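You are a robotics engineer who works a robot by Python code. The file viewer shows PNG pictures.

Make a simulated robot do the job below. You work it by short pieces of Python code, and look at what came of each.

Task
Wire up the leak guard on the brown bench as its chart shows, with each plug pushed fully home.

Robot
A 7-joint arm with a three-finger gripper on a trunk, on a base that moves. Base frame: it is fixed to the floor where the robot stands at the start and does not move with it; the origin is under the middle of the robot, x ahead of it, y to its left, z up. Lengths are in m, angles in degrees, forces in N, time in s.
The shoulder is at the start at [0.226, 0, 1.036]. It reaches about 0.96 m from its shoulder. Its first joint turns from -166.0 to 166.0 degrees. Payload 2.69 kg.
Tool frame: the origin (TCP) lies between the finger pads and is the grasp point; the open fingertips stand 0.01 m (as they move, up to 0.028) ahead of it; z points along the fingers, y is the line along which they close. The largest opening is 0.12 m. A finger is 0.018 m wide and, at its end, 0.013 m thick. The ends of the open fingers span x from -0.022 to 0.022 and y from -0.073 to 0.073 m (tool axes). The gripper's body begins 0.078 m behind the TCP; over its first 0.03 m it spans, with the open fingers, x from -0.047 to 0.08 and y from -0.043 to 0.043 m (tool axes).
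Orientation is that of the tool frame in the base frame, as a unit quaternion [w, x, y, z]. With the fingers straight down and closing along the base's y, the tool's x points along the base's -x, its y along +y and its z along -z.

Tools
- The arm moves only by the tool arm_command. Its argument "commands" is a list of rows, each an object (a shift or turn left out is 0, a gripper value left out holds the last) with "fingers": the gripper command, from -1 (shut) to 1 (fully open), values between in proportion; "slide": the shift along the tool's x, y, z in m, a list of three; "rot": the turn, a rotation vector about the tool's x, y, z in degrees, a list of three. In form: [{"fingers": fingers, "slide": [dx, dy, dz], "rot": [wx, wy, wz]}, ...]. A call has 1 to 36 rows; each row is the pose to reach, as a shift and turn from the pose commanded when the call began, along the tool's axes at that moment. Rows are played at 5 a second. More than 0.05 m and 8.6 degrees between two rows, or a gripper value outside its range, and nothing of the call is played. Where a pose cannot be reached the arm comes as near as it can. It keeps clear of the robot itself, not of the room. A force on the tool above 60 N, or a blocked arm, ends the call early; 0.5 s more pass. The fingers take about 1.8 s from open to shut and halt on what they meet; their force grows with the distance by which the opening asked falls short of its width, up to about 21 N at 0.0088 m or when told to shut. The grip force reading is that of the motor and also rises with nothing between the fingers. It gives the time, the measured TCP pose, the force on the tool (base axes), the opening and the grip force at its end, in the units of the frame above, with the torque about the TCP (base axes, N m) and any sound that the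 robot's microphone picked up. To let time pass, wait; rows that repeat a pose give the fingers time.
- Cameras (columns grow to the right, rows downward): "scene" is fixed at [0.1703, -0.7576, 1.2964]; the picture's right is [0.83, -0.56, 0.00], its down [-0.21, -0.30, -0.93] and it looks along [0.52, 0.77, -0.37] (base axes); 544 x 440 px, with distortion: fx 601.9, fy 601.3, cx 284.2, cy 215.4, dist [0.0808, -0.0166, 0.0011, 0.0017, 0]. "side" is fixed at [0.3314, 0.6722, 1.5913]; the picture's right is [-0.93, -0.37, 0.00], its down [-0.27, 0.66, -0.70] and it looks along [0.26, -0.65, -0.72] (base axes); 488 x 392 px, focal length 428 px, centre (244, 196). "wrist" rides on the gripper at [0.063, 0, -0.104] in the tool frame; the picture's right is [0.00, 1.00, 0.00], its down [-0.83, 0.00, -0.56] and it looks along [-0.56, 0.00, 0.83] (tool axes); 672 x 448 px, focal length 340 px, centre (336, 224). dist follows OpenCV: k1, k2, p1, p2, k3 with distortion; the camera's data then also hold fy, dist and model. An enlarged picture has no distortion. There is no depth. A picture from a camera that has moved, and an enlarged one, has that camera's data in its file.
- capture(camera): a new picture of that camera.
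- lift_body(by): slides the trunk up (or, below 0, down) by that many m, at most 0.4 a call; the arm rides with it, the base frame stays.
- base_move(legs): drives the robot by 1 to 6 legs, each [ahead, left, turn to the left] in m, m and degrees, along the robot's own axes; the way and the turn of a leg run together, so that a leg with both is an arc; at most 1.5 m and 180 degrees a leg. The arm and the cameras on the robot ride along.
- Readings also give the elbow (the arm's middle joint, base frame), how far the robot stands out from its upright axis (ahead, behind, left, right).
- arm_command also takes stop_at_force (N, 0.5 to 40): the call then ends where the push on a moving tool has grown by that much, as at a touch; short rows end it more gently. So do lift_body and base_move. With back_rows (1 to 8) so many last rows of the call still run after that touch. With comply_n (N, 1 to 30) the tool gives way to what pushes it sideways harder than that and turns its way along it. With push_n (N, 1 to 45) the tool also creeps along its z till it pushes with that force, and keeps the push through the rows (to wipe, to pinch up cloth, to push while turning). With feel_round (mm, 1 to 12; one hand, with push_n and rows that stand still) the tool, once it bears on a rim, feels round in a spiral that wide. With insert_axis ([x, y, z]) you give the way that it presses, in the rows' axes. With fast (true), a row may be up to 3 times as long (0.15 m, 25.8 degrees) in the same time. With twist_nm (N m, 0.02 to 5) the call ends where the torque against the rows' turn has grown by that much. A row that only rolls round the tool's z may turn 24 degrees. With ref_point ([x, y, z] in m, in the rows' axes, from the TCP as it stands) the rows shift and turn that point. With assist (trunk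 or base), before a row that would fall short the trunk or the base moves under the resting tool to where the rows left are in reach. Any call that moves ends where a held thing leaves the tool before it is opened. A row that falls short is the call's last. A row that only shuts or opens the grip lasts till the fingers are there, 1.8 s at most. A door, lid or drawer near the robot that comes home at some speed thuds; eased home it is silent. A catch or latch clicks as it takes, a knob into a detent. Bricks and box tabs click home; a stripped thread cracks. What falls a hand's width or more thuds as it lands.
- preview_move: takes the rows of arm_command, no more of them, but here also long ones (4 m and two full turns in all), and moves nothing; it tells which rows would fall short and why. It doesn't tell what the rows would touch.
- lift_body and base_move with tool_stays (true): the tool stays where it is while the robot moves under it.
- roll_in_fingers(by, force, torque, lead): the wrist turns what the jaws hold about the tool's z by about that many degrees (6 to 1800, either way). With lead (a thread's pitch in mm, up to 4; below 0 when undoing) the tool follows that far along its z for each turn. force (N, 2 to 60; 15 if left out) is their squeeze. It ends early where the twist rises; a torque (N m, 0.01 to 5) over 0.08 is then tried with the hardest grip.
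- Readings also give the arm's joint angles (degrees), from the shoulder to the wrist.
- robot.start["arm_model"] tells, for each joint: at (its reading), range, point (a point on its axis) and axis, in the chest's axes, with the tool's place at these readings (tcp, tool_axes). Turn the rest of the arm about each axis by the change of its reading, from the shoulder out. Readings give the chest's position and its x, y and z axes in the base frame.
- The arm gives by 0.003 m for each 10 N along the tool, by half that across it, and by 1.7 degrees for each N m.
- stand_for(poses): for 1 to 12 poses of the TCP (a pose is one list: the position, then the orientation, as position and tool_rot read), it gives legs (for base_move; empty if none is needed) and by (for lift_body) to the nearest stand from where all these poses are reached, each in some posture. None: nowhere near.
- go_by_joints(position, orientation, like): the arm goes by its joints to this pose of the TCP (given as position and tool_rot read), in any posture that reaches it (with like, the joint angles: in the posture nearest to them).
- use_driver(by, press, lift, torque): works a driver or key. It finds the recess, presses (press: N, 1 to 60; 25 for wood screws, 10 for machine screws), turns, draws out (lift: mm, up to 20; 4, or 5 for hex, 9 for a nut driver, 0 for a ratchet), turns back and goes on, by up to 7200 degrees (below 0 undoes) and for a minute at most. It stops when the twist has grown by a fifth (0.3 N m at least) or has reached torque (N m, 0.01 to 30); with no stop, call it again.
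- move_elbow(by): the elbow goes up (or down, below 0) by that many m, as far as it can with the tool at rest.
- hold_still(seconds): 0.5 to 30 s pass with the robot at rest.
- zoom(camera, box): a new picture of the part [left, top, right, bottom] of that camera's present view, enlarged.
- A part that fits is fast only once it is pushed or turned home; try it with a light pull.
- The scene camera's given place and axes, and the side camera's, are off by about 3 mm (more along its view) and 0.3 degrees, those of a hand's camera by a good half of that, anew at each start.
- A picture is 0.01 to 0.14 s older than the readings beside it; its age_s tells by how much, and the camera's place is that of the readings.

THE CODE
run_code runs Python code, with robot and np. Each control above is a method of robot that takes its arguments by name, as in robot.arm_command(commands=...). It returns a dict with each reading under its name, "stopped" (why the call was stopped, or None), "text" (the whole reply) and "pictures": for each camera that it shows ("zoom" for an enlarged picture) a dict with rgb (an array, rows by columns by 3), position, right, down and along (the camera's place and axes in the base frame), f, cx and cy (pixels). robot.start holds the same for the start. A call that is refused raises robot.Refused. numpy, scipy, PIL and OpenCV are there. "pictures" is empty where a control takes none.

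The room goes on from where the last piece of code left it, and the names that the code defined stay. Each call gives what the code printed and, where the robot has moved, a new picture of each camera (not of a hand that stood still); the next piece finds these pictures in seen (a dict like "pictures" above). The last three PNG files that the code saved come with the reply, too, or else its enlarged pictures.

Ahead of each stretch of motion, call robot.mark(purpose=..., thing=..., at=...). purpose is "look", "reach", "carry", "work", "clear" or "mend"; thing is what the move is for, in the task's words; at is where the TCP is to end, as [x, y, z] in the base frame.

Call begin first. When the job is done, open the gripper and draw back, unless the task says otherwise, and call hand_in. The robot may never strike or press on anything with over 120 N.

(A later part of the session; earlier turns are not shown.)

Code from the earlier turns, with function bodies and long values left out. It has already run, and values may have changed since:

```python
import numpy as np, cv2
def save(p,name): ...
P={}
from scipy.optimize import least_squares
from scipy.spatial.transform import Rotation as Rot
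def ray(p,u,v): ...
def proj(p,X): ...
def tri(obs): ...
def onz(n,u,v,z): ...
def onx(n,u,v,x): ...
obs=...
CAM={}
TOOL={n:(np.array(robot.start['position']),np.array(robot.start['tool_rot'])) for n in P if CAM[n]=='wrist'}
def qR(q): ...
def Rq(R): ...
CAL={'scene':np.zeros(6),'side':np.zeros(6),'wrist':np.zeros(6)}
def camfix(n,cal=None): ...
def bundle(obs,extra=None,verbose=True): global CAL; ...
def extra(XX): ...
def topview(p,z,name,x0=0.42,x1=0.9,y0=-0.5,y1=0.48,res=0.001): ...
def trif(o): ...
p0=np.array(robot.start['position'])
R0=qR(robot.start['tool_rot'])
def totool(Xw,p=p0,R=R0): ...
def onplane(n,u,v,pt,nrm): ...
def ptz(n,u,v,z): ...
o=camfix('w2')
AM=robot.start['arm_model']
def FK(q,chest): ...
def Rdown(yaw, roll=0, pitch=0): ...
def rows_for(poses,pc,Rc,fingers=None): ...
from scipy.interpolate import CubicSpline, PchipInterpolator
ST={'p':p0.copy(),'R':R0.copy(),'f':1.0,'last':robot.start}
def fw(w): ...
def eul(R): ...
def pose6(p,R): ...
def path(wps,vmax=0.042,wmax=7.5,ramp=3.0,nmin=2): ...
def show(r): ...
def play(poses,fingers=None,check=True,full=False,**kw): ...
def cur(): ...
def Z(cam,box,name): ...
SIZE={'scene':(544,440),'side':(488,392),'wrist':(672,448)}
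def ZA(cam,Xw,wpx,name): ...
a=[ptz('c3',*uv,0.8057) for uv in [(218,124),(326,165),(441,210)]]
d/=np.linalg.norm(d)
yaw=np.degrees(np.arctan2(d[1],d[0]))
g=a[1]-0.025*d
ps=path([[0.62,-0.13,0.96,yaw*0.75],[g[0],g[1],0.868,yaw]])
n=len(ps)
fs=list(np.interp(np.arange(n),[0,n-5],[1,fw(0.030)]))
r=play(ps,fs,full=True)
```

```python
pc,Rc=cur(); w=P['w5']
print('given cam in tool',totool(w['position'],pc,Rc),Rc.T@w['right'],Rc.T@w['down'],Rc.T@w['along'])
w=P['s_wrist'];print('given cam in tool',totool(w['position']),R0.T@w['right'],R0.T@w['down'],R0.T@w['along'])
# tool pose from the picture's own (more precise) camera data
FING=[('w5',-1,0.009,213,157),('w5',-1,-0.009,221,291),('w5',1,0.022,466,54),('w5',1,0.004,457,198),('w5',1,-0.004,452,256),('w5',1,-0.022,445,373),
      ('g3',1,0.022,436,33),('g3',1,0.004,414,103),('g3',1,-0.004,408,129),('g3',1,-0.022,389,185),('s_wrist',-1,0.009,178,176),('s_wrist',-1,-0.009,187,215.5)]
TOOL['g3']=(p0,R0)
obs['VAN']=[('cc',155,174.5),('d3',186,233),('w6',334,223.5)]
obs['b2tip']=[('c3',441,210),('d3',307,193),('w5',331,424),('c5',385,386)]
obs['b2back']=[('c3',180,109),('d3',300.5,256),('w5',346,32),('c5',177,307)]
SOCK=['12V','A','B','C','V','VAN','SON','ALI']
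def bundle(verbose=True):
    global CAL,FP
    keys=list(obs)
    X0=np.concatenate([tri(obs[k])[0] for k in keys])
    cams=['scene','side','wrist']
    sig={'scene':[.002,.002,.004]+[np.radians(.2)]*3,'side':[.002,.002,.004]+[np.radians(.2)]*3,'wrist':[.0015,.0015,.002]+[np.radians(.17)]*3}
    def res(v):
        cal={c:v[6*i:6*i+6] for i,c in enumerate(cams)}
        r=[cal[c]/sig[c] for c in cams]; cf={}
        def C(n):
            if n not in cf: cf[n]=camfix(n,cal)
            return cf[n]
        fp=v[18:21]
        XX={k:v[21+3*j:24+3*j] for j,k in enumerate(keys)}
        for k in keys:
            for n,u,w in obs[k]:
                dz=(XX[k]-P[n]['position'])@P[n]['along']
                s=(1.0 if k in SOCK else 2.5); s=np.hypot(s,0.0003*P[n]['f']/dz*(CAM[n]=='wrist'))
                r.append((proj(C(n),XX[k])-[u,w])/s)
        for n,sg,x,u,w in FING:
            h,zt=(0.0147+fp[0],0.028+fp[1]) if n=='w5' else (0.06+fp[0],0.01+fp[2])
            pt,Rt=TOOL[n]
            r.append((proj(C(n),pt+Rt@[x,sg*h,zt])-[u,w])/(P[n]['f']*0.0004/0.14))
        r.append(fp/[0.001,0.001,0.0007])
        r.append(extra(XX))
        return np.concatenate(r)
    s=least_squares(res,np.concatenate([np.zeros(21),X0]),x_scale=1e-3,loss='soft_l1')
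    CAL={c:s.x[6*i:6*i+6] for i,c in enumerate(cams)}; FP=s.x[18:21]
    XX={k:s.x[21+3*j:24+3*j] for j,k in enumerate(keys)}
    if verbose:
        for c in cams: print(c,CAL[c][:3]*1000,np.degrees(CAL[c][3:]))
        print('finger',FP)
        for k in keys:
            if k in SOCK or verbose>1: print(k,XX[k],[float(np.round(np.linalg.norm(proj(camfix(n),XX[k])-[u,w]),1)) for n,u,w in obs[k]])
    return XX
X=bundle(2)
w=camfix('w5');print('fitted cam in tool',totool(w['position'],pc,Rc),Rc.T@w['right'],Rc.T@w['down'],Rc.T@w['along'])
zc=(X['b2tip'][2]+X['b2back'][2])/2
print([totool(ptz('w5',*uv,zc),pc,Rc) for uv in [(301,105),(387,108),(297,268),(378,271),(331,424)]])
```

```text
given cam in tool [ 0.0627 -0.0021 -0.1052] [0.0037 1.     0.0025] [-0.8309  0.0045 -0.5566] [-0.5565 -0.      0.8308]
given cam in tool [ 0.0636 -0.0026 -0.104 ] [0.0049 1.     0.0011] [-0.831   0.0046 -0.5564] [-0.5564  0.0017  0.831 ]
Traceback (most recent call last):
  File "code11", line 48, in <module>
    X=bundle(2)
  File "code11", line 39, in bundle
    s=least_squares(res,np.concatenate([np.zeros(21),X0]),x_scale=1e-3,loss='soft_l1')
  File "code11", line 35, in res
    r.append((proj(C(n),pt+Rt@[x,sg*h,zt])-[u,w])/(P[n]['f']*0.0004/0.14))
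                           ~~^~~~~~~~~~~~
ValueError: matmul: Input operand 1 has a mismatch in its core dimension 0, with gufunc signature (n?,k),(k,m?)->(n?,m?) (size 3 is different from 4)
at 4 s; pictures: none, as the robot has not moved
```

```python
def camB(p):
    B=np.array([p['right'],p['down'],p['along']]).T; u,s,vt=np.linalg.svd(B); return u@vt
GC=[]
def addGC(p,pt,Rt):
    global gc_p,gc_R
    GC.append((Rt.T@(p['position']-pt),Rt.T@camB(p)))
    gc_p=np.mean([g[0] for g in GC],0); gc_R=Rot.from_matrix([g[1] for g in GC]).mean().as_matrix()
addGC(P['s_wrist'],p0,R0); addGC(P['w5'],pc,Rc)
def toolof(n):
    p=P[n]; Rt=camB(p)@gc_R.T; return p['position']-Rt@gc_p,Rt
for n in ['w5','g3','s_wrist']: TOOL[n]=toolof(n)
print(seen['wrist']['position'],P['w5']['position'],P['w6']['position'],'cmd',ST['p'],eul(ST['R']),TOOL['w5'][0],eul(TOOL['w5'][1]))
X=bundle(2)
pc,Rc=toolof('w5')
w=camfix('w5');print('fitted cam in tool',totool(w['position'],pc,Rc),Rc.T@w['right'],Rc.T@w['down'],Rc.T@w['along'])
zc=(X['b2tip'][2]+X['b2back'][2])/2
print(np.array([totool(ptz('w5',*uv,zc),pc,Rc) for uv in [(301,105),(387,108),(297,268),(378,271),(331,424)]]))
```

```text
[ 0.6714 -0.2119  0.9731] [ 0.6714 -0.2119  0.9731] [ 0.6714 -0.2119  0.9731] cmd [ 0.6944 -0.2699  0.868 ] [-70.8134   0.       0.    ] [ 0.6949 -0.2705  0.8685] [-70.6544   0.034    0.2136]
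scene [ 2.9648 -0.1171 -3.4781] [0.1518 0.088  0.0328]
side [-0.2381  1.3698 -2.9644] [-0.1207 -0.0261 -0.0303]
wrist [ 1.0206 -1.4467  0.2066] [-0.1798 -0.0323  0.0055]
finger [ 0.0002 -0.0004  0.    ]
12V [0.7555 0.1384 0.8383] [0.2, 0.4, 0.2]
A [0.7555 0.0884 0.8383] [0.3, 0.1, 0.0]
B [0.7557 0.0383 0.8382] [0.1, 0.1, 0.1]
C [ 0.7558 -0.0118  0.8382] [0.1, 0.1, 0.2]
V [ 0.7558 -0.0618  0.8383] [0.3, 0.3, 0.3]
VAN [ 0.7558 -0.2121  0.8382] [0.1, 0.7, 0.7]
SON [ 0.7559 -0.3679  0.8382] [0.1, 0.1]
g1tip [0.5928 0.3977 0.8041] [0.9, 0.6, 1.3]
g2tip [0.6294 0.3831 0.8036] [0.3, 0.2, 0.2]
g1back [0.5978 0.3442 0.8042] [0.9, 0.5, 1.0]
g2back [0.6464 0.3319 0.8056] [0.9, 0.6, 0.9]
r1tip [0.701  0.0042 0.8047] [0.3, 0.1, 0.4]
r2tip [0.73   0.0023 0.8049] [0.3, 0.1, 0.8]
r1back [0.6892 0.0526 0.8054] [0.8, 1.7, 2.4]
r2back [0.7224 0.0518 0.8046] [0.7, 1.3, 1.4]
b2tip [ 0.7136 -0.3237  0.8051] [0.7, 0.1, 0.8, 0.8]
b2back [ 0.6918 -0.2572  0.8043] [3.0, 0.5, 1.7, 1.2]
b1back [ 0.6442 -0.2716  0.804 ] [0.2, 0.7]
ALI [0.7556 0.3091 0.8381] [0.5, 0.4, 0.6]
ALIc1 [0.7575 0.2614 0.8769] [2.1, 0.4, 3.7]
ALIc2 [0.7576 0.3571 0.8762] [1.5, 1.2, 0.5]
scr1 [0.7965 0.18   0.8019] [2.1, 0.8, 1.5]
fitted cam in tool [ 0.0642 -0.0013 -0.1036] [0.0039 1.     0.0022] [-0.8291  0.0045 -0.559 ] [-0.559   0.0003  0.8291]
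[[ 0.0024 -0.0052  0.0637]
 [ 0.002   0.0077  0.0638]
 [-0.0252 -0.0061  0.0637]
 [-0.0257  0.0072  0.0638]
 [-0.0566 -0.0003  0.0637]]
at 4 s; pictures: none, as the robot has not moved
```

```python
g=ST['p']+ST['R']@np.array([0,0.0008,0]); g[2]=0.8272
ps=path([[*g,-72.0]],vmax=0.02,ramp=1.5); n=len(ps)
fs=list(np.interp(np.arange(n),[0,n-1],[fw(0.028),fw(0.022)]))
robot.mark(purpose='reach',thing='first plug of the blue lead',at=[float(v) for v in g])
r=play(ps+[ps[-1]],fs+[-1],full=True)
Z('wrist',[240,110,438,290],'w7'); Z('scene',[360,320,450,400],'c7')
```

```text
t: 5.8
position: [0.6937, -0.2696, 0.8281]
tool_rot: [0.0, 0.586, 0.81, 0.001]
contact_force: [-0.2, -0.2, 1.0]
wrist_torque: [-0.05, 0.02, 0.01]
gripper_width: 0.0123
gripper_force: 20.4
joint angles: [77.3, 92.3, -88.6, 94.4, 92.4, -91.1, 89.1]
elbow: [0.3394, -0.3419, 1.0535]
joints allow a turn about the tool's z of: [80.0, -260.0]
trunk travel left (down, up): [-0.613, 0.0]
robot x, y, heading: [0.0011, -0.0002, 0.1]
stands out: [0.742, 0.306, 0.306, 0.403]
chest position: [0.1253, -0.0011, 1.0382]
chest axes: [[1.0, 0.0, 0.0001], [0.0, 1.0, 0.0], [-0.0001, 0.0, 1.0]]
at 6 s; pictures: scene, wrist, side, w7.png, c7.png
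```

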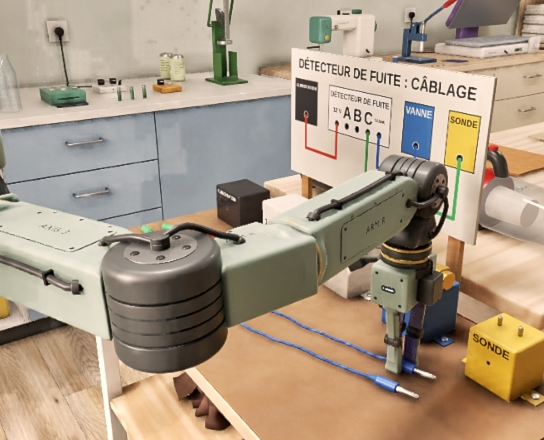

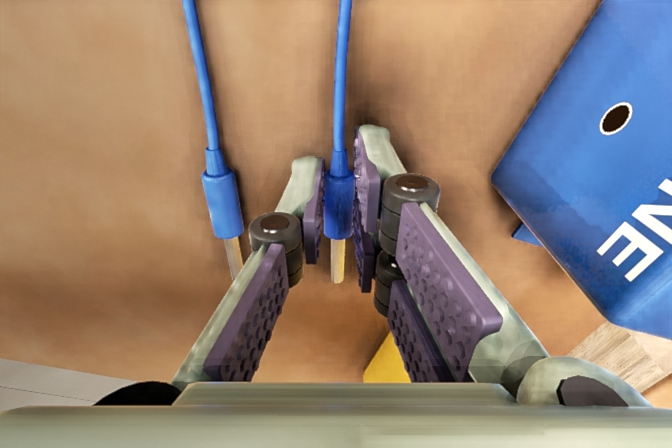

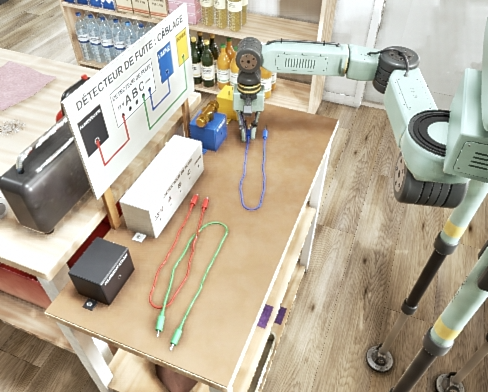

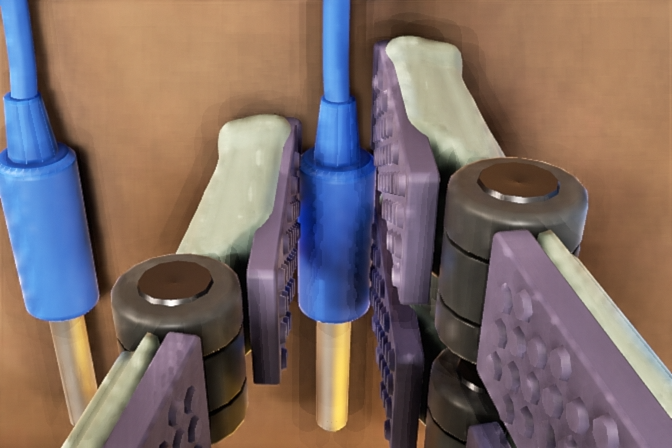

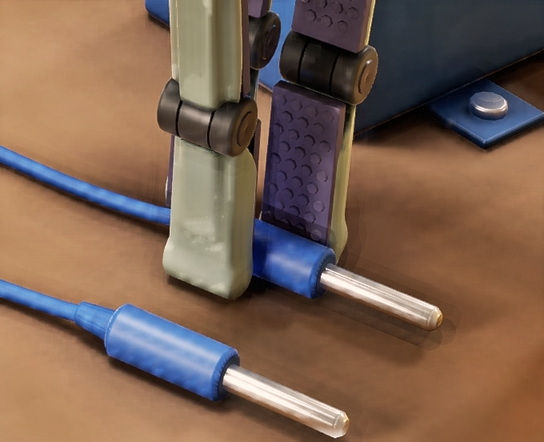

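```python
pc,Rc=toolof('w7'); addGC(P['w7'],*cur()); print(pc,eul(Rc))
t,e=trif([('w7',332,425),('c7',440,320)]); tip=totool(t,pc,Rc); print('tip',t,tip,e)
t2,e=trif([('w7',335,308),('c7',323,273)]); print('front',t2,totool(t2,pc,Rc),e)
S=X['V']; g=S-np.array([0.008,0,0])-Rdown(0)@np.array([tip[0],tip[1],tip[2]])
print(g)
ps=path([[0.685,-0.258,0.875,-66],[0.655,-0.17,0.915,-30],[0.662,-0.078,0.875,-3],[*g,0]],vmax=0.035,wmax=7)
print(len(ps))
robot.mark(purpose='carry',thing='blue plug to the VANNE socket of the detector',at=[float(v) for v in g])
r=play(ps)
Z('wrist',[260,210,420,317],'w8'); ZA('scene',S-[0.02,0,0],90,'c8'); ZA('side',S-[0.02,0,0],82,'d8')
```

```text
[ 0.6957 -0.2697  0.8279] [-71.8414  -0.0158   0.1671]
tip [ 0.7131 -0.3234  0.8046] [-0.0564 -0.0003  0.0234] [np.float64(0.3), np.float64(0.3)]
front [ 0.7038 -0.2947  0.8051] [-0.0262 -0.0002  0.0229] [np.float64(0.2), np.float64(0.2)]
[ 0.6914 -0.0615  0.8617]
15
t 9.2 stopped None 
 pos [0.6911, -0.0616, 0.8598] eul [-0.2296 -0.2287  0.2296] F [-0.4, -0.3, -0.2] T [0.02, 0.03, -0.01] w 0.0127 gf 21.0 
 q [62.7, 93.1, -83.7, 109.7, 95.1, -94.6, 47.6] elbow [0.4225, -0.3022, 1.0609]
at 9 s; pictures: scene, wrist, side, w8.png, c8.png, d8.png
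```

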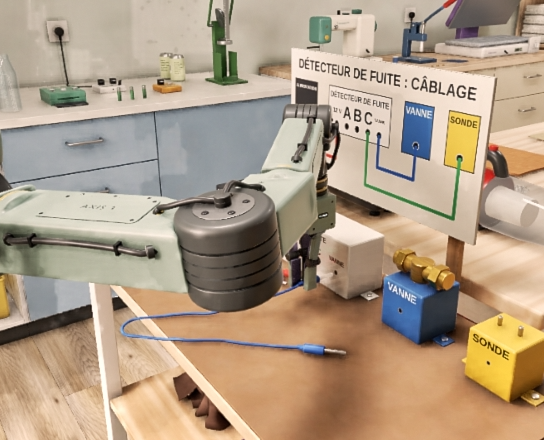

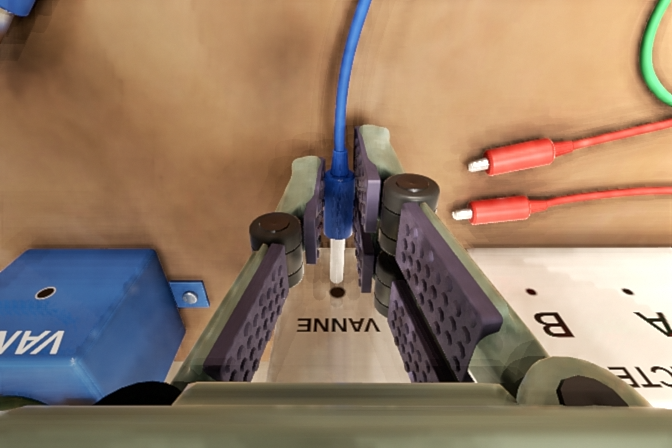

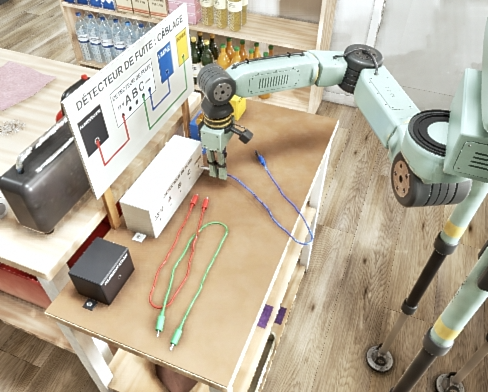

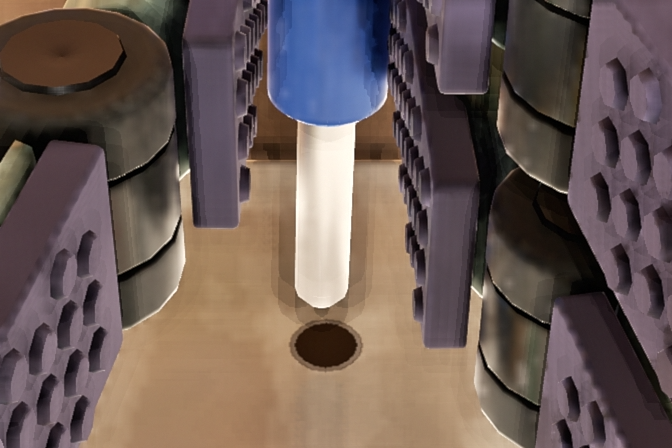

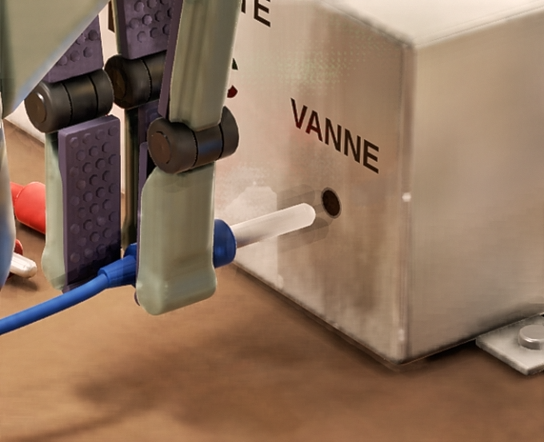

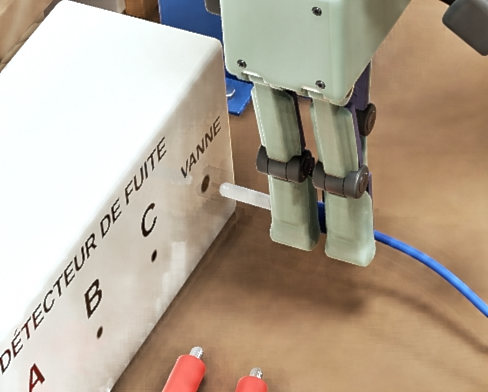

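```python
addGC(P['w8'],*cur()); pc,Rc=toolof('w8'); print(pc,eul(Rc),ST['last']['chest position'])
t,e=trif([('w8',322,301),('c8',313,212),('d8',221,188)]); print('tip',t,totool(t,pc,Rc),e)
h,e=trif([('w8',326,345),('c8',330,203),('d8',205.5,184)]); print('hole',h,e,'hole-tip',h-t)
f,e=trif([('w8',327,104),('c8',228,241)]); print('front',f,totool(f,pc,Rc),e,(t-f)/np.linalg.norm(t-f))
def tops():
    ims=[]
    for c in ['scene','side','wrist']:
        P['_'+c]=robot.capture(camera=c)['pictures'][c]; CAM['_'+c]=c
        topview(camfix('_'+c),0.801,'t_'+c+'.png',x0=0.35)
tops()
```

```text
[ 0.6914 -0.0607  0.8619] [-0.2049 -0.212   0.4238] [0.1254, -0.0011, 1.0383]
tip [ 0.7489 -0.0616  0.838 ] [-0.0575 -0.0009  0.0242] [np.float64(1.3), np.float64(0.9), np.float64(0.9)]
hole [ 0.7558 -0.0609  0.8386] [np.float64(1.2), np.float64(0.8), np.float64(0.7)] hole-tip [0.0069 0.0007 0.0006]
front [ 0.7215 -0.06    0.8357] [-0.03    0.0006  0.0263] [np.float64(0.3), np.float64(0.3)] [ 0.9948 -0.0602  0.0824]
at 9 s; pictures: t_scene.png, t_side.png, t_wrist.png
```

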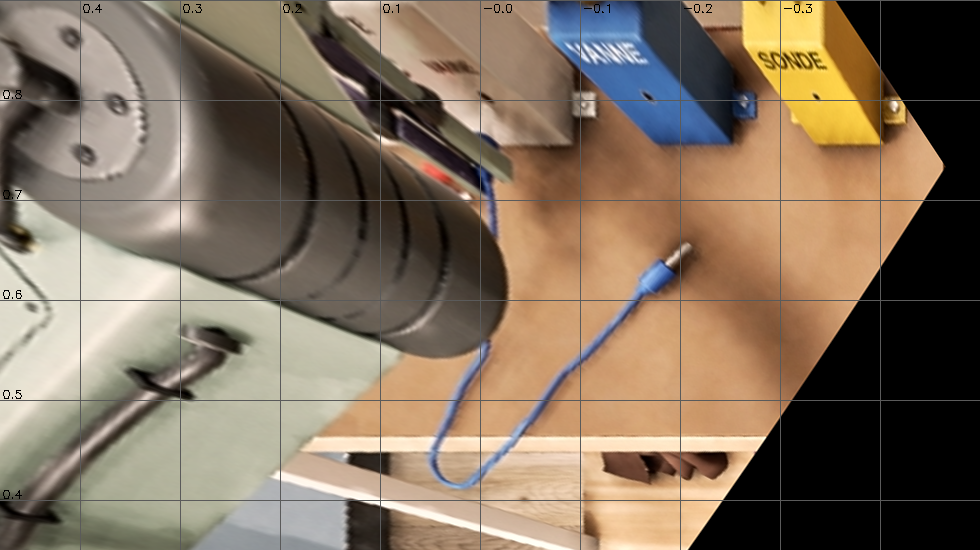

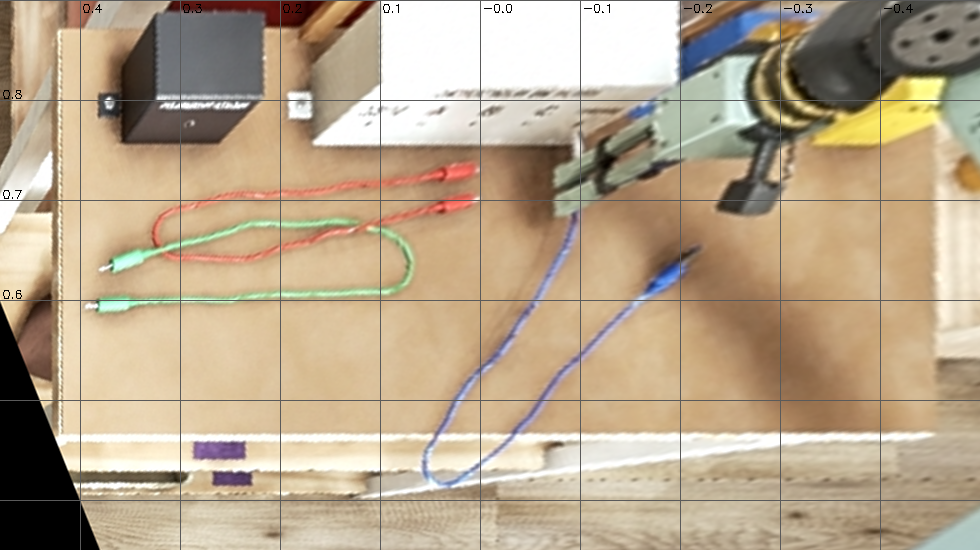

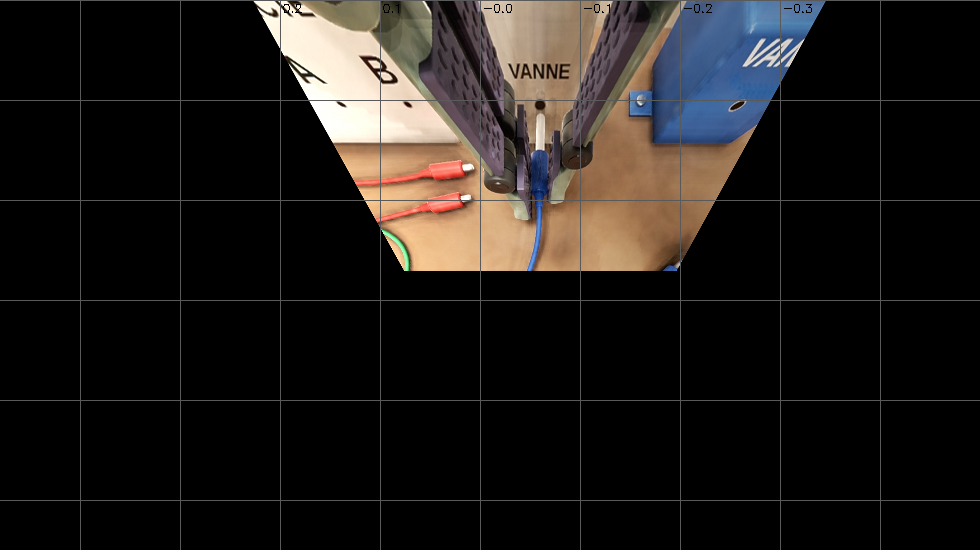

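```python
def ony(n,u,v,y): return onplane(n,u,v,[0,y,0],np.array([0,1.,0]))
a=ony('c8',234,237,t[1]+0.0004);b=ony('c8',307,214,t[1]); print(a,b,np.degrees(np.arctan2((b-a)[2],(b-a)[0])))
a=ony('d8',270,202,t[1]+0.0004);b=ony('d8',226,189.5,t[1]); print(a,b,np.degrees(np.arctan2((b-a)[2],(b-a)[0])))
tipT=np.array([-0.0565,-0.0003,0.0234])
def tcp_for(tipw,R,tipT): return np.array(tipw)-R@tipT
tipc=ST['p']+ST['R']@tipT      # tip in commanded coordinates
holec=tipc+(h-t)
Rn=Rdown(0.8)
xs=[-0.004,0.000,0.005,0.010,0.015,0.020,0.024,0.028,0.031,0.033]
ps=[(tcp_for(holec+[x,0,0],Rn,tipT),Rn) for x in xs]
robot.mark(purpose='work',thing='push the blue plug home in the detector VANNE socket',at=[float(v) for v in ps[-2][0]])
r=play(ps,stop_at_force=14,full=True)
print('depth',(np.array(r['position'])+Rn@tipT-holec))
Z('wrist',[260,160,420,290],'w9'); ZA('scene',S-[0.02,0,0],90,'c9'); ZA('side',S-[0.02,0,0],82,'d9')
```

```text
[ 0.7223 -0.0612  0.8371] [ 0.7474 -0.0616  0.837 ] -0.13655554797450473
[ 0.7237 -0.0612  0.8386] [ 0.7454 -0.0616  0.8384] -0.5680610153648378
t: 11.6
position: [0.7278, -0.0624, 0.8615]
tool_rot: [-0.004, -0.009, 1.0, 0.0]
contact_force: [-9.7, 2.0, 0.7]
wrist_torque: [0.03, 0.17, 0.1]
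gripper_width: 0.0127
gripper_force: 20.5
joint angles: [57.8, 93.6, -84.5, 101.3, 94.9, -94.9, 42.9]
elbow: [0.4467, -0.283, 1.0642]
joints allow a turn about the tool's z of: [130.0, -210.0]
trunk travel left (down, up): [-0.613, 0.0]
robot x, y, heading: [0.0011, -0.0002, 0.1]
stands out: [0.781, 0.306, 0.306, 0.352]
chest position: [0.125, -0.001, 1.0383]
chest axes: [[1.0, 0.0, 0.0005], [0.0, 1.0, -0.0001], [-0.0005, 0.0001, 1.0]]
heard: snap
depth [ 0.0295 -0.0008 -0.0008]
at 12 s; pictures: scene, wrist, side, w9.png, c9.png, d9.png
```

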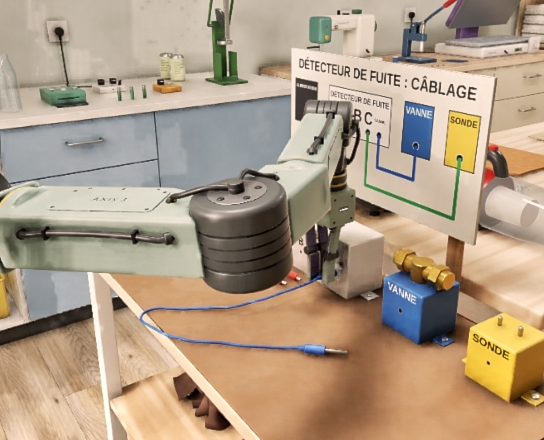

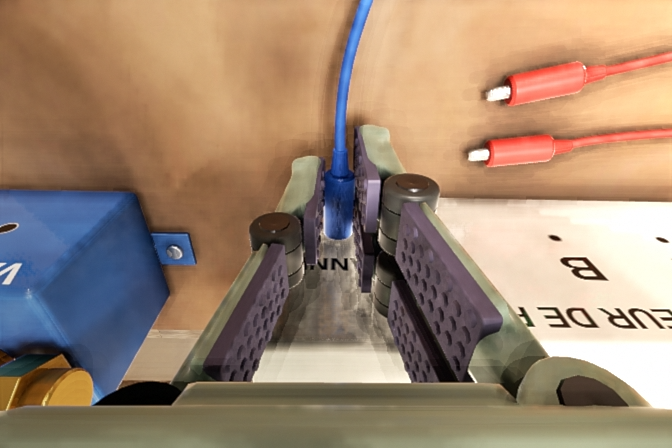

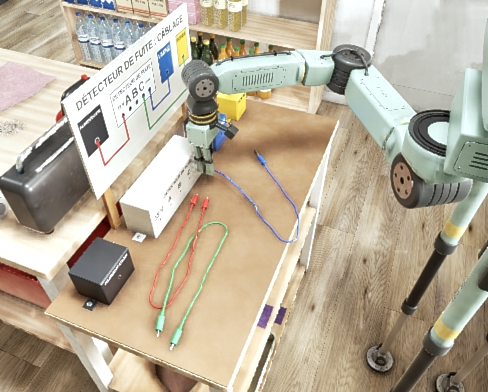

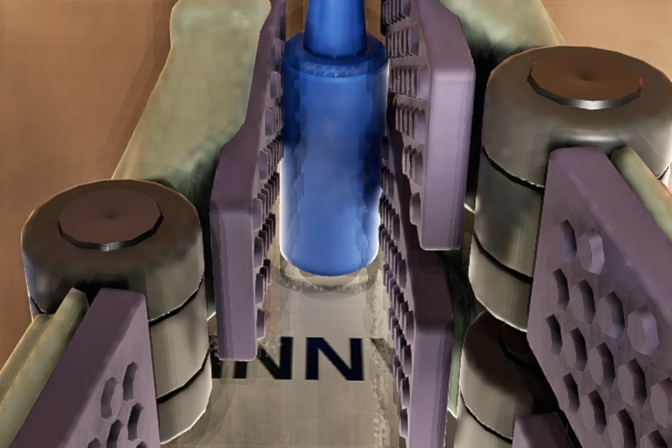

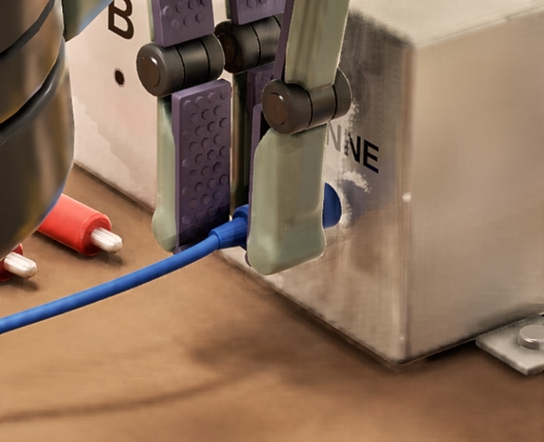

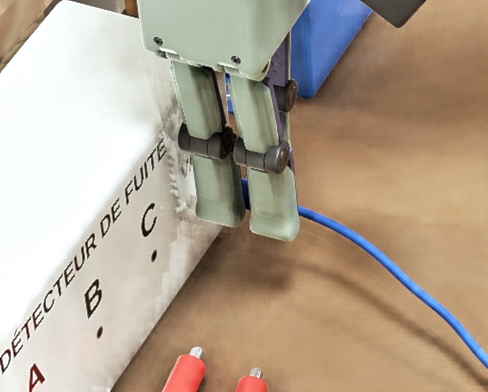

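```python
pp=ST['p']+np.array([-0.0042,0,0])
robot.mark(purpose='work',thing='light pull on the blue plug',at=[float(v) for v in pp])
r=play([(pp,ST['R'])]*3,full=True)
ZA('scene',S-[0.02,0,0],90,'c9')
```

```text
t: 12.2
position: [0.7276, -0.0624, 0.8611]
tool_rot: [0.001, -0.008, 1.0, 0.0]
contact_force: [0.6, 3.2, -1.4]
mean force: [1.03, 1.79, -0.52]
wrist_torque: [0.04, 0.01, 0.07]
gripper_width: 0.0127
gripper_force: 20.8
joint angles: [58.2, 93.5, -84.4, 102.0, 94.5, -94.6, 43.2]
elbow: [0.4469, -0.2881, 1.0627]
joints allow a turn about the tool's z of: [130.0, -210.0]
trunk travel left (down, up): [-0.613, 0.0]
robot x, y, heading: [0.0012, -0.0002, 0.1]
stands out: [0.779, 0.306, 0.306, 0.353]
chest position: [0.1256, -0.001, 1.0382]
chest axes: [[1.0, 0.0001, -0.0001], [-0.0001, 1.0, -0.0001], [0.0001, 0.0001, 1.0]]
at 12 s; pictures: scene, wrist, side, c9.png
```

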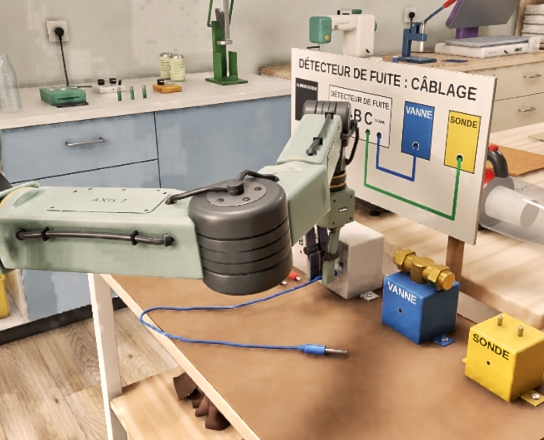

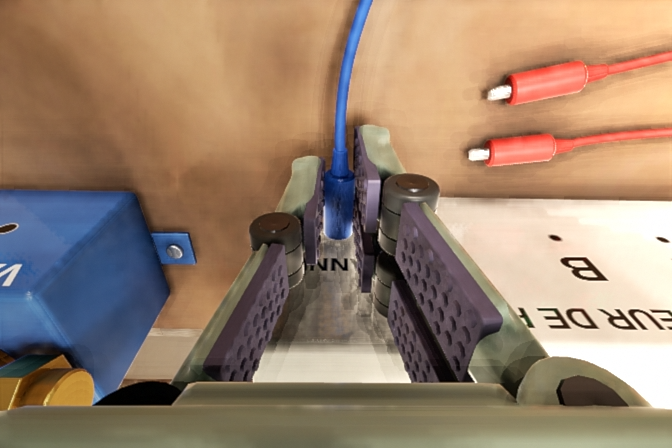

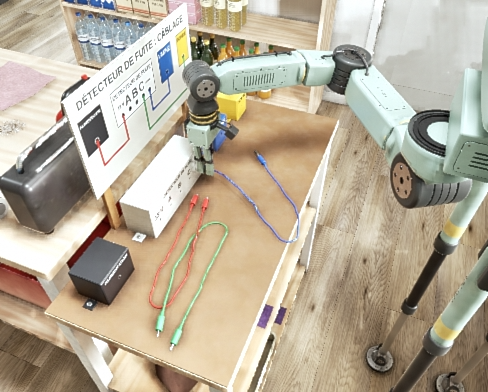

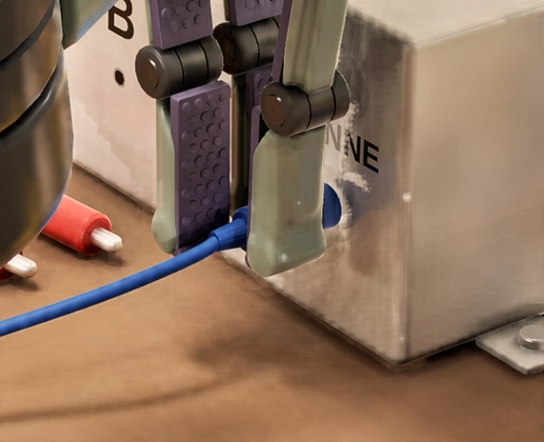

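```python
ZA('scene',[0.63,-0.185,0.805],90,'c10'); ZA('side',[0.63,-0.185,0.805],82,'d10')
```

```text
at 12 s; pictures: c10.png, d10.png
```

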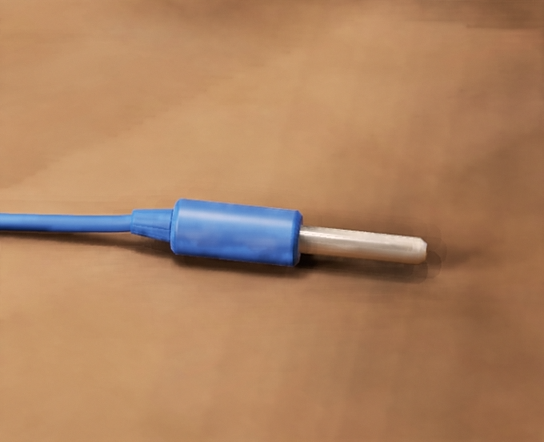

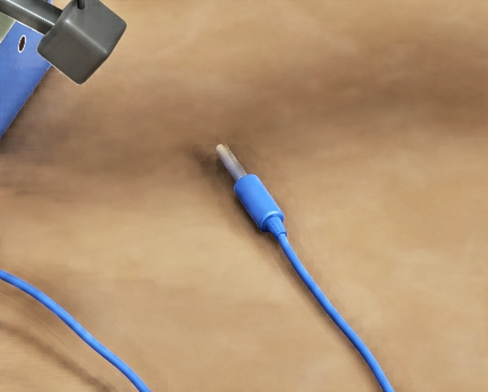

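```python
t,e=trif([('c10',427,251),('d10',220,146)]); b,e2=trif([('c10',133,223),('d10',281,235)]); print(t,e,b,e2,np.linalg.norm(t-b))
d=t-b; d[2]=0; d/=np.linalg.norm(d); yaw=np.degrees(np.arctan2(d[1],d[0]))
mid=(t+b)/2; g=mid+d*(0.035-0.0565); g[2]=0.8272; print(g,yaw)
def release(w=0.028):
    return play([(ST['p'],ST['R'])],[fw(w)],check=False)
def goto_grasp(g,yaw,vias,w=0.028,roll=0,thing='',close=True,open_first=True,h=0.035):
    R=Rdown(yaw,roll=roll); up=-R[:,2]
    ps=path(vias+[[*(g+up*h),yaw,0,roll],[*g,yaw,0,roll]],vmax=0.04)
    fs=[fw(w)]*len(ps)
    robot.mark(purpose='reach',thing=thing,at=[float(v) for v in g])
    if close: ps=ps+[ps[-1]]; fs=fs+[-1]
    return play(ps,fs)
c=ST['p'].copy()
robot.mark(purpose='clear',thing='first plug of the blue lead',at=[float(c[0]-0.004),float(c[1]),float(c[2]+0.025)])
release()
r=goto_grasp(g,yaw,[[c[0]-0.006,c[1],c[2]+0.025,0],[0.67,-0.10,0.90,yaw*0.45]],thing='second plug of the blue lead')
Z('wrist',[240,110,438,290],'w11'); ZA('scene',t,90,'c11'); ZA('scene',S-[0.02,0,0],90,'c12')
```

```text
[ 0.6536 -0.2137  0.8049] [np.float64(0.1), np.float64(0.1)] [ 0.6044 -0.1646  0.8044] [np.float64(0.2), np.float64(0.2)] 0.06947585129946178
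[ 0.6138 -0.174   0.8272] -44.90372083407708
t 13.0 stopped None 
 pos [0.7274, -0.063, 0.863] eul [ 0.9167 -0.1146 -0.0009] F [1.0, 0.5, -0.7] T [-0.02, -0.03, -0.05] w 0.0275 gf 0.0 
 q [58.3, 93.6, -84.3, 102.0, 94.6, -94.7, 43.1] elbow [0.4429, -0.289, 1.0638]
t 16.5 stopped None 
 pos [0.6145, -0.1762, 0.8271] eul [-45.178   0.      0.   ] F [0.6, 0.0, 2.6] T [-0.05, 0.01, 0.0] w 0.013 gf 20.8 
 q [83.8, 91.5, -87.1, 118.9, 92.7, -91.8, 80.3] elbow [0.2967, -0.3548, 1.0496]
at 17 s; pictures: scene, wrist, side, w11.png, c11.png, c12.png
```

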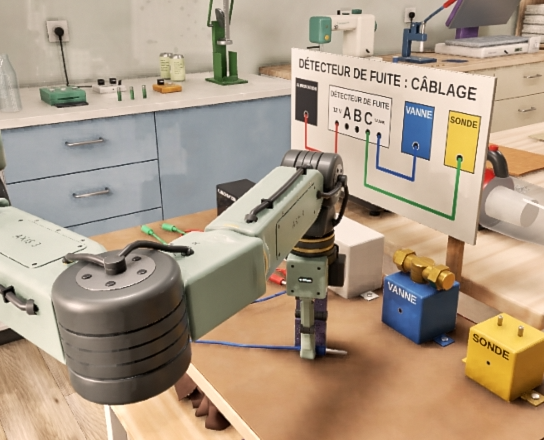

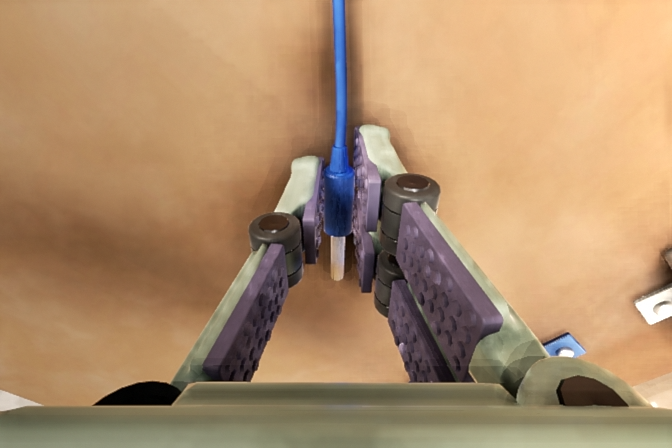

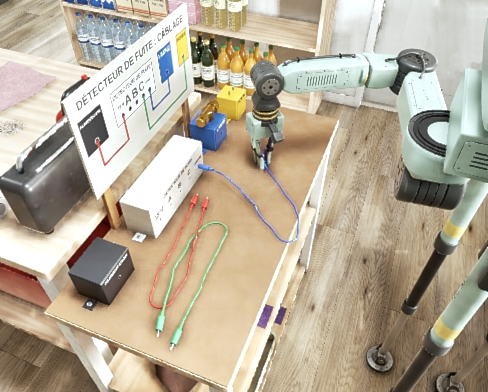

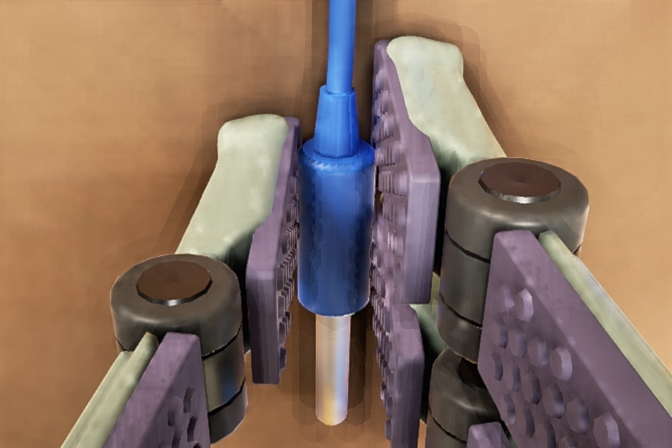

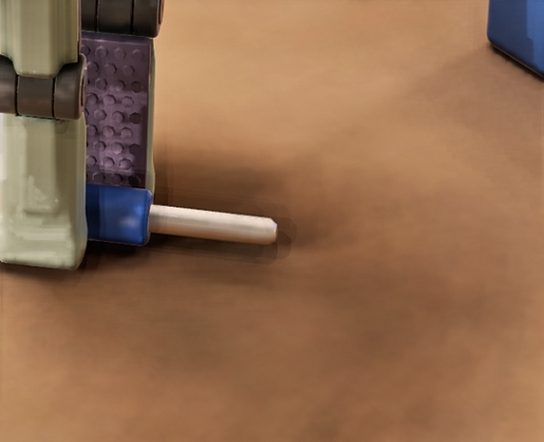

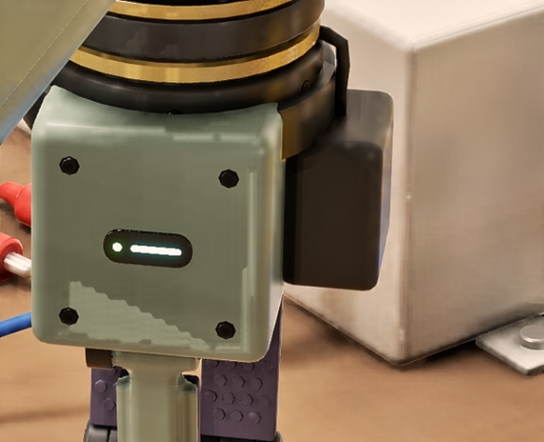

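```python
addGC(P['w11'],*cur()); pc,Rc=toolof('w11'); print(pc,eul(Rc))
t,e=trif([('w11',331,419),('c11',277,232)]); tipT=totool(t,pc,Rc); print('tip',t,tipT,e)
tipT=np.array([-0.0553,-0.0005,0.0232])
S=X['VAN']; Rn=Rdown(0.5); g=tcp_for(S-[0.008,0,0],Rn,tipT)
c=ST['p']
ps=path([[c[0]+0.012,c[1]-0.010,0.852,-36],[0.665,-0.208,0.864,-6],[*g,0.5]],vmax=0.03,wmax=7)
robot.mark(purpose='carry',thing='blue plug to the VANNE box socket',at=[float(v) for v in g])
r=play(ps)
Z('wrist',[260,210,420,317],'w12'); ZA('scene',S-[0.02,0,0],90,'c12'); ZA('side',S-[0.02,0,0],82,'d12')
```

```text
[ 0.6154 -0.1752  0.8269] [-45.0827  -0.0123  -0.0016]
tip [ 0.6543 -0.2136  0.8038] [-0.0547  0.0005  0.0231] [np.float64(0.4), np.float64(0.4)]
t 19.0 stopped None 
 pos [0.6905, -0.2128, 0.8595] eul [0.573 0.    0.   ] F [0.5, 0.0, -0.9] T [-0.01, 0.01, 0.05] w 0.013 gf 20.8 
 q [74.8, 93.3, -83.9, 100.3, 94.3, -95.5, 25.4] elbow [0.354, -0.3345, 1.0587]
at 19 s; pictures: scene, wrist, side, w12.png, c12.png, d12.png
```

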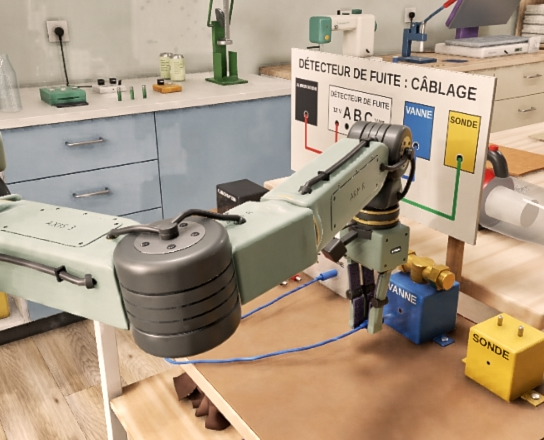

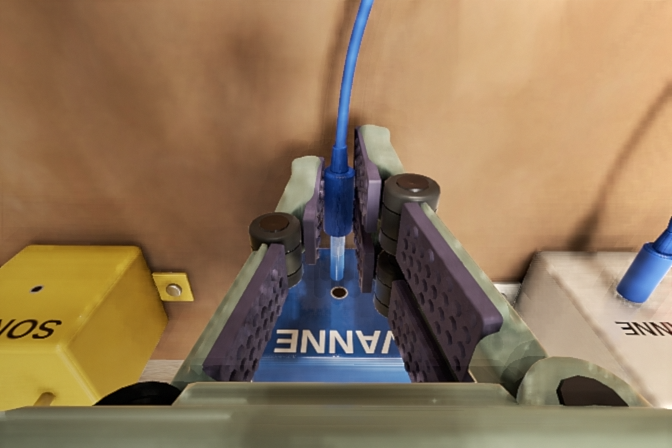

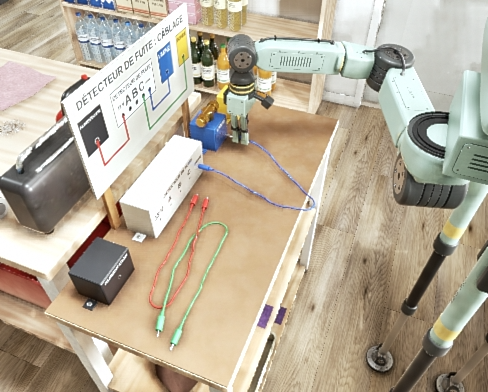

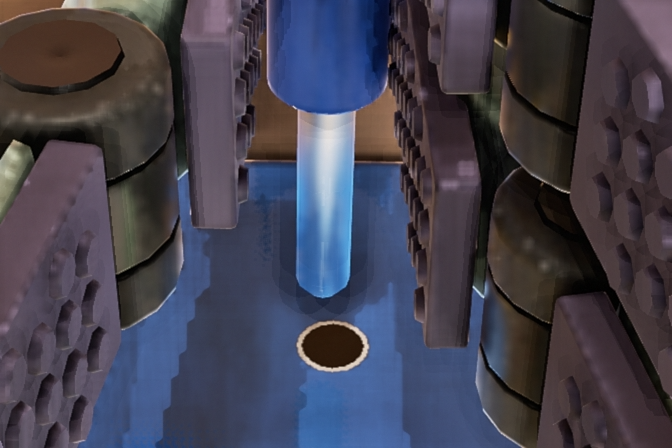

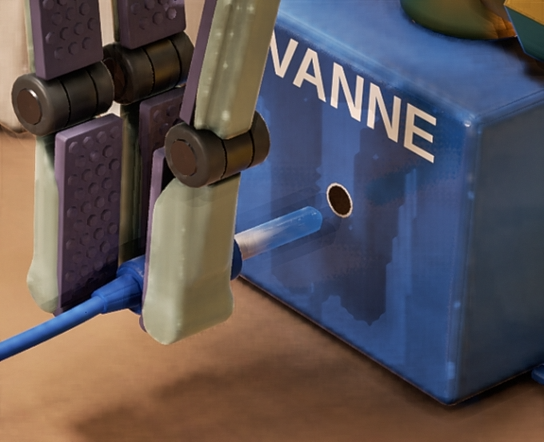

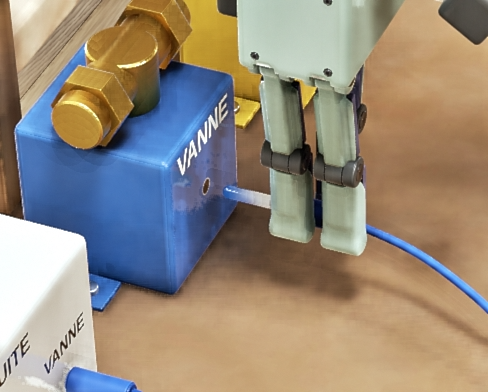

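```python
addGC(P['w12'],*cur())
t,e=trif([('w12',323.5,290),('c12',320,217),('d12',224,192)]); print('tip',t,e)
h,e=trif([('w12',332.5,346),('c12',339.5,200),('d12',206,187)]); print('hole',h,e,'hole-tip',h-t)
a=ony('c12',240,246,t[1]+0.0003);b=ony('c12',312,219.5,t[1]); print(np.degrees(np.arctan2((b-a)[2],(b-a)[0])))
def insert(dv,L,tipT,Rn,thing,over=0.0035,force=14):
    holec=ST['p']+ST['R']@tipT+dv
    xs=[-0.004]+list(np.linspace(0,L+over,int(np.ceil((L+over)/0.0045))+1))
    ps=[(tcp_for(holec+[x,0,0],Rn,tipT),Rn) for x in xs]
    robot.mark(purpose='work',thing=thing,at=[float(v) for v in tcp_for(holec+[L,0,0],Rn,tipT)])
    r=play(ps,stop_at_force=force,full=True)
    print('depth',(np.array(r['position'])+Rn@tipT-holec))
    return r
def pull(thing,F=2.0):
    r=ST['last']; push=-r['contact_force'][0]
    pp=ST['p']-np.array([(push+F)*0.00039,0,0])
    robot.mark(purpose='work',thing=thing,at=[float(v) for v in pp])
    r=play([(pp,ST['R'])]*3); print('mean',r.get('mean force'))
    return r
assert np.abs((h-t)[1:]).max()<0.003
r=insert(h-t,0.030,tipT,Rdown(0.5),'push the blue plug home in the VANNE box')
if 'snap' in r['text'] and not r['stopped']: pull('light pull on the blue plug')
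Z('wrist',[260,160,420,290],'w9'); ZA('scene',S-[0.02,0,0],90,'c9'); ZA('side',S-[0.02,0,0],82,'d9')
```

```text
tip [ 0.7474 -0.2129  0.8365] [np.float64(1.0), np.float64(1.1), np.float64(0.5)]
hole [ 0.7557 -0.2115  0.8378] [np.float64(0.9), np.float64(0.7), np.float64(0.4)] hole-tip [0.0084 0.0015 0.0013]
-1.0396368659892707
t: 21.4
position: [0.7222, -0.2114, 0.8611]
tool_rot: [0.0, -0.004, 1.0, 0.001]
contact_force: [3.4, -1.0, -2.7]
wrist_torque: [0.01, 0.0, -0.02]
gripper_width: 0.013
gripper_force: 20.6
joint angles: [70.2, 92.9, -83.7, 94.0, 93.4, -96.0, 23.8]
elbow: [0.3809, -0.3247, 1.0583]
joints allow a turn about the tool's z of: [150.0, -190.0]
trunk travel left (down, up): [-0.612, 0.001]
robot x, y, heading: [0.0013, -0.0002, 0.1]
stands out: [0.77, 0.306, 0.306, 0.389]
chest position: [0.1266, 0.0005, 1.0358]
chest axes: [[1.0, 0.0002, -0.0003], [-0.0002, 1.0, 0.0], [0.0003, 0.0, 1.0]]
stopped in row 10: the force on the tool changed by as much as was asked; the commanded pose now lies on the row's line, as far along as the tool got
depth [ 0.0213 -0.0008 -0.0016]
at 21 s; pictures: scene, wrist, side, w9.png, c9.png, d9.png
```

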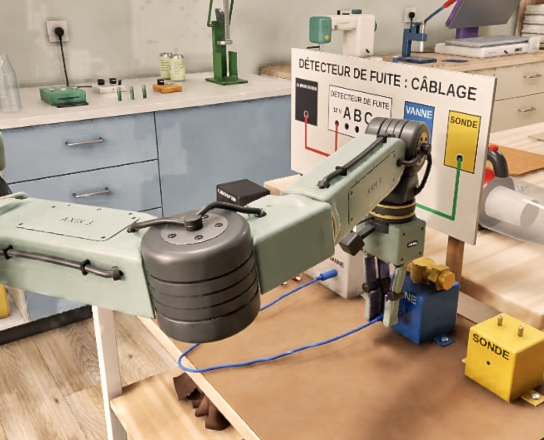

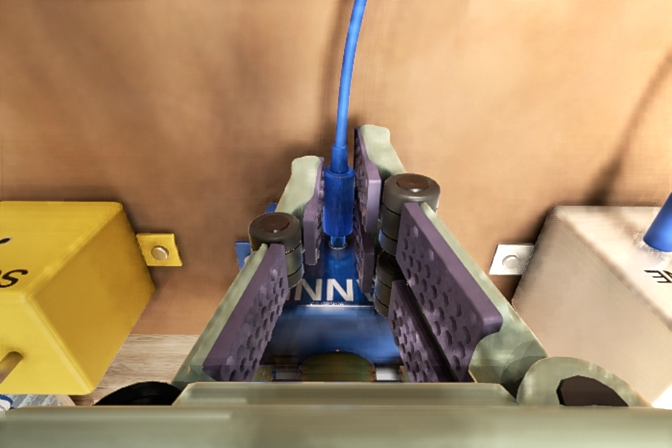

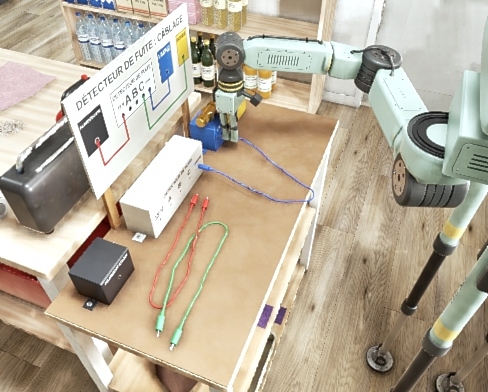

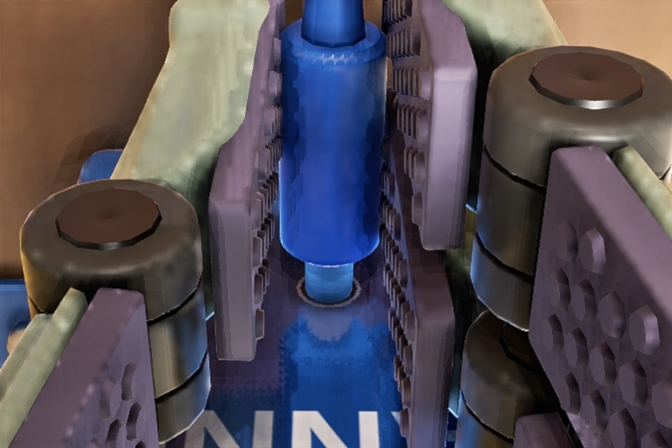

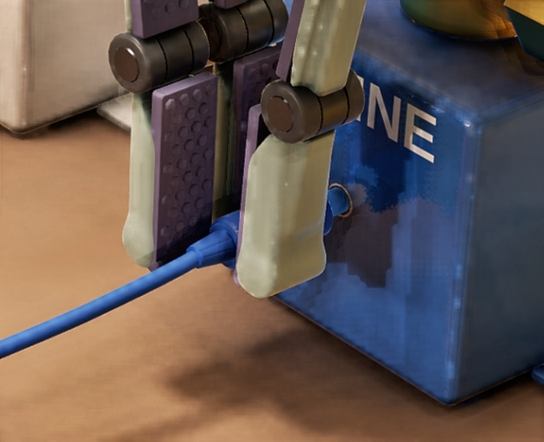

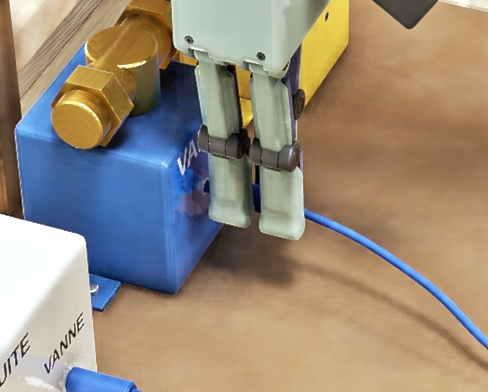

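```python
print(ST['p'],eul(ST['R']))
c=ST['p'].copy(); Rn=ST['R']
ps=[(c+np.array([x,0,-0.0005]),Rn) for x in [0.003,0.006,0.009,0.0115,0.0135]]
robot.mark(purpose='work',thing='push the blue plug home in the VANNE box',at=[float(v) for v in c+[0.0075,0,0]])
r=play(ps,stop_at_force=28,full=True)
Z('wrist',[260,160,420,290],'w9'); ZA('scene',S-[0.02,0,0],90,'c9'); ZA('side',S-[0.02,0,0],82,'d9')
```

```text
[ 0.7222 -0.2114  0.8611] [ 0.4584 -0.0005  0.1146]
t: 22.6
position: [0.7312, -0.2117, 0.8606]
tool_rot: [-0.006, -0.003, 1.0, 0.0]
contact_force: [-15.1, -0.3, -0.1]
wrist_torque: [-0.01, 0.19, 0.03]
gripper_width: 0.013
gripper_force: 21.3
joint angles: [68.3, 92.9, -83.9, 91.2, 93.4, -96.7, 22.9]
elbow: [0.3931, -0.3209, 1.0556]
joints allow a turn about the tool's z of: [150.0, -190.0]
trunk travel left (down, up): [-0.612, 0.001]
robot x, y, heading: [0.0011, -0.0002, 0.1]
stands out: [0.782, 0.306, 0.306, 0.383]
chest position: [0.1243, -0.0, 1.0338]
chest axes: [[1.0, -0.0001, 0.0008], [0.0001, 1.0, 0.0], [-0.0008, 0.0, 1.0]]
heard: snap
at 23 s; pictures: scene, wrist, side, w9.png, c9.png, d9.png
```

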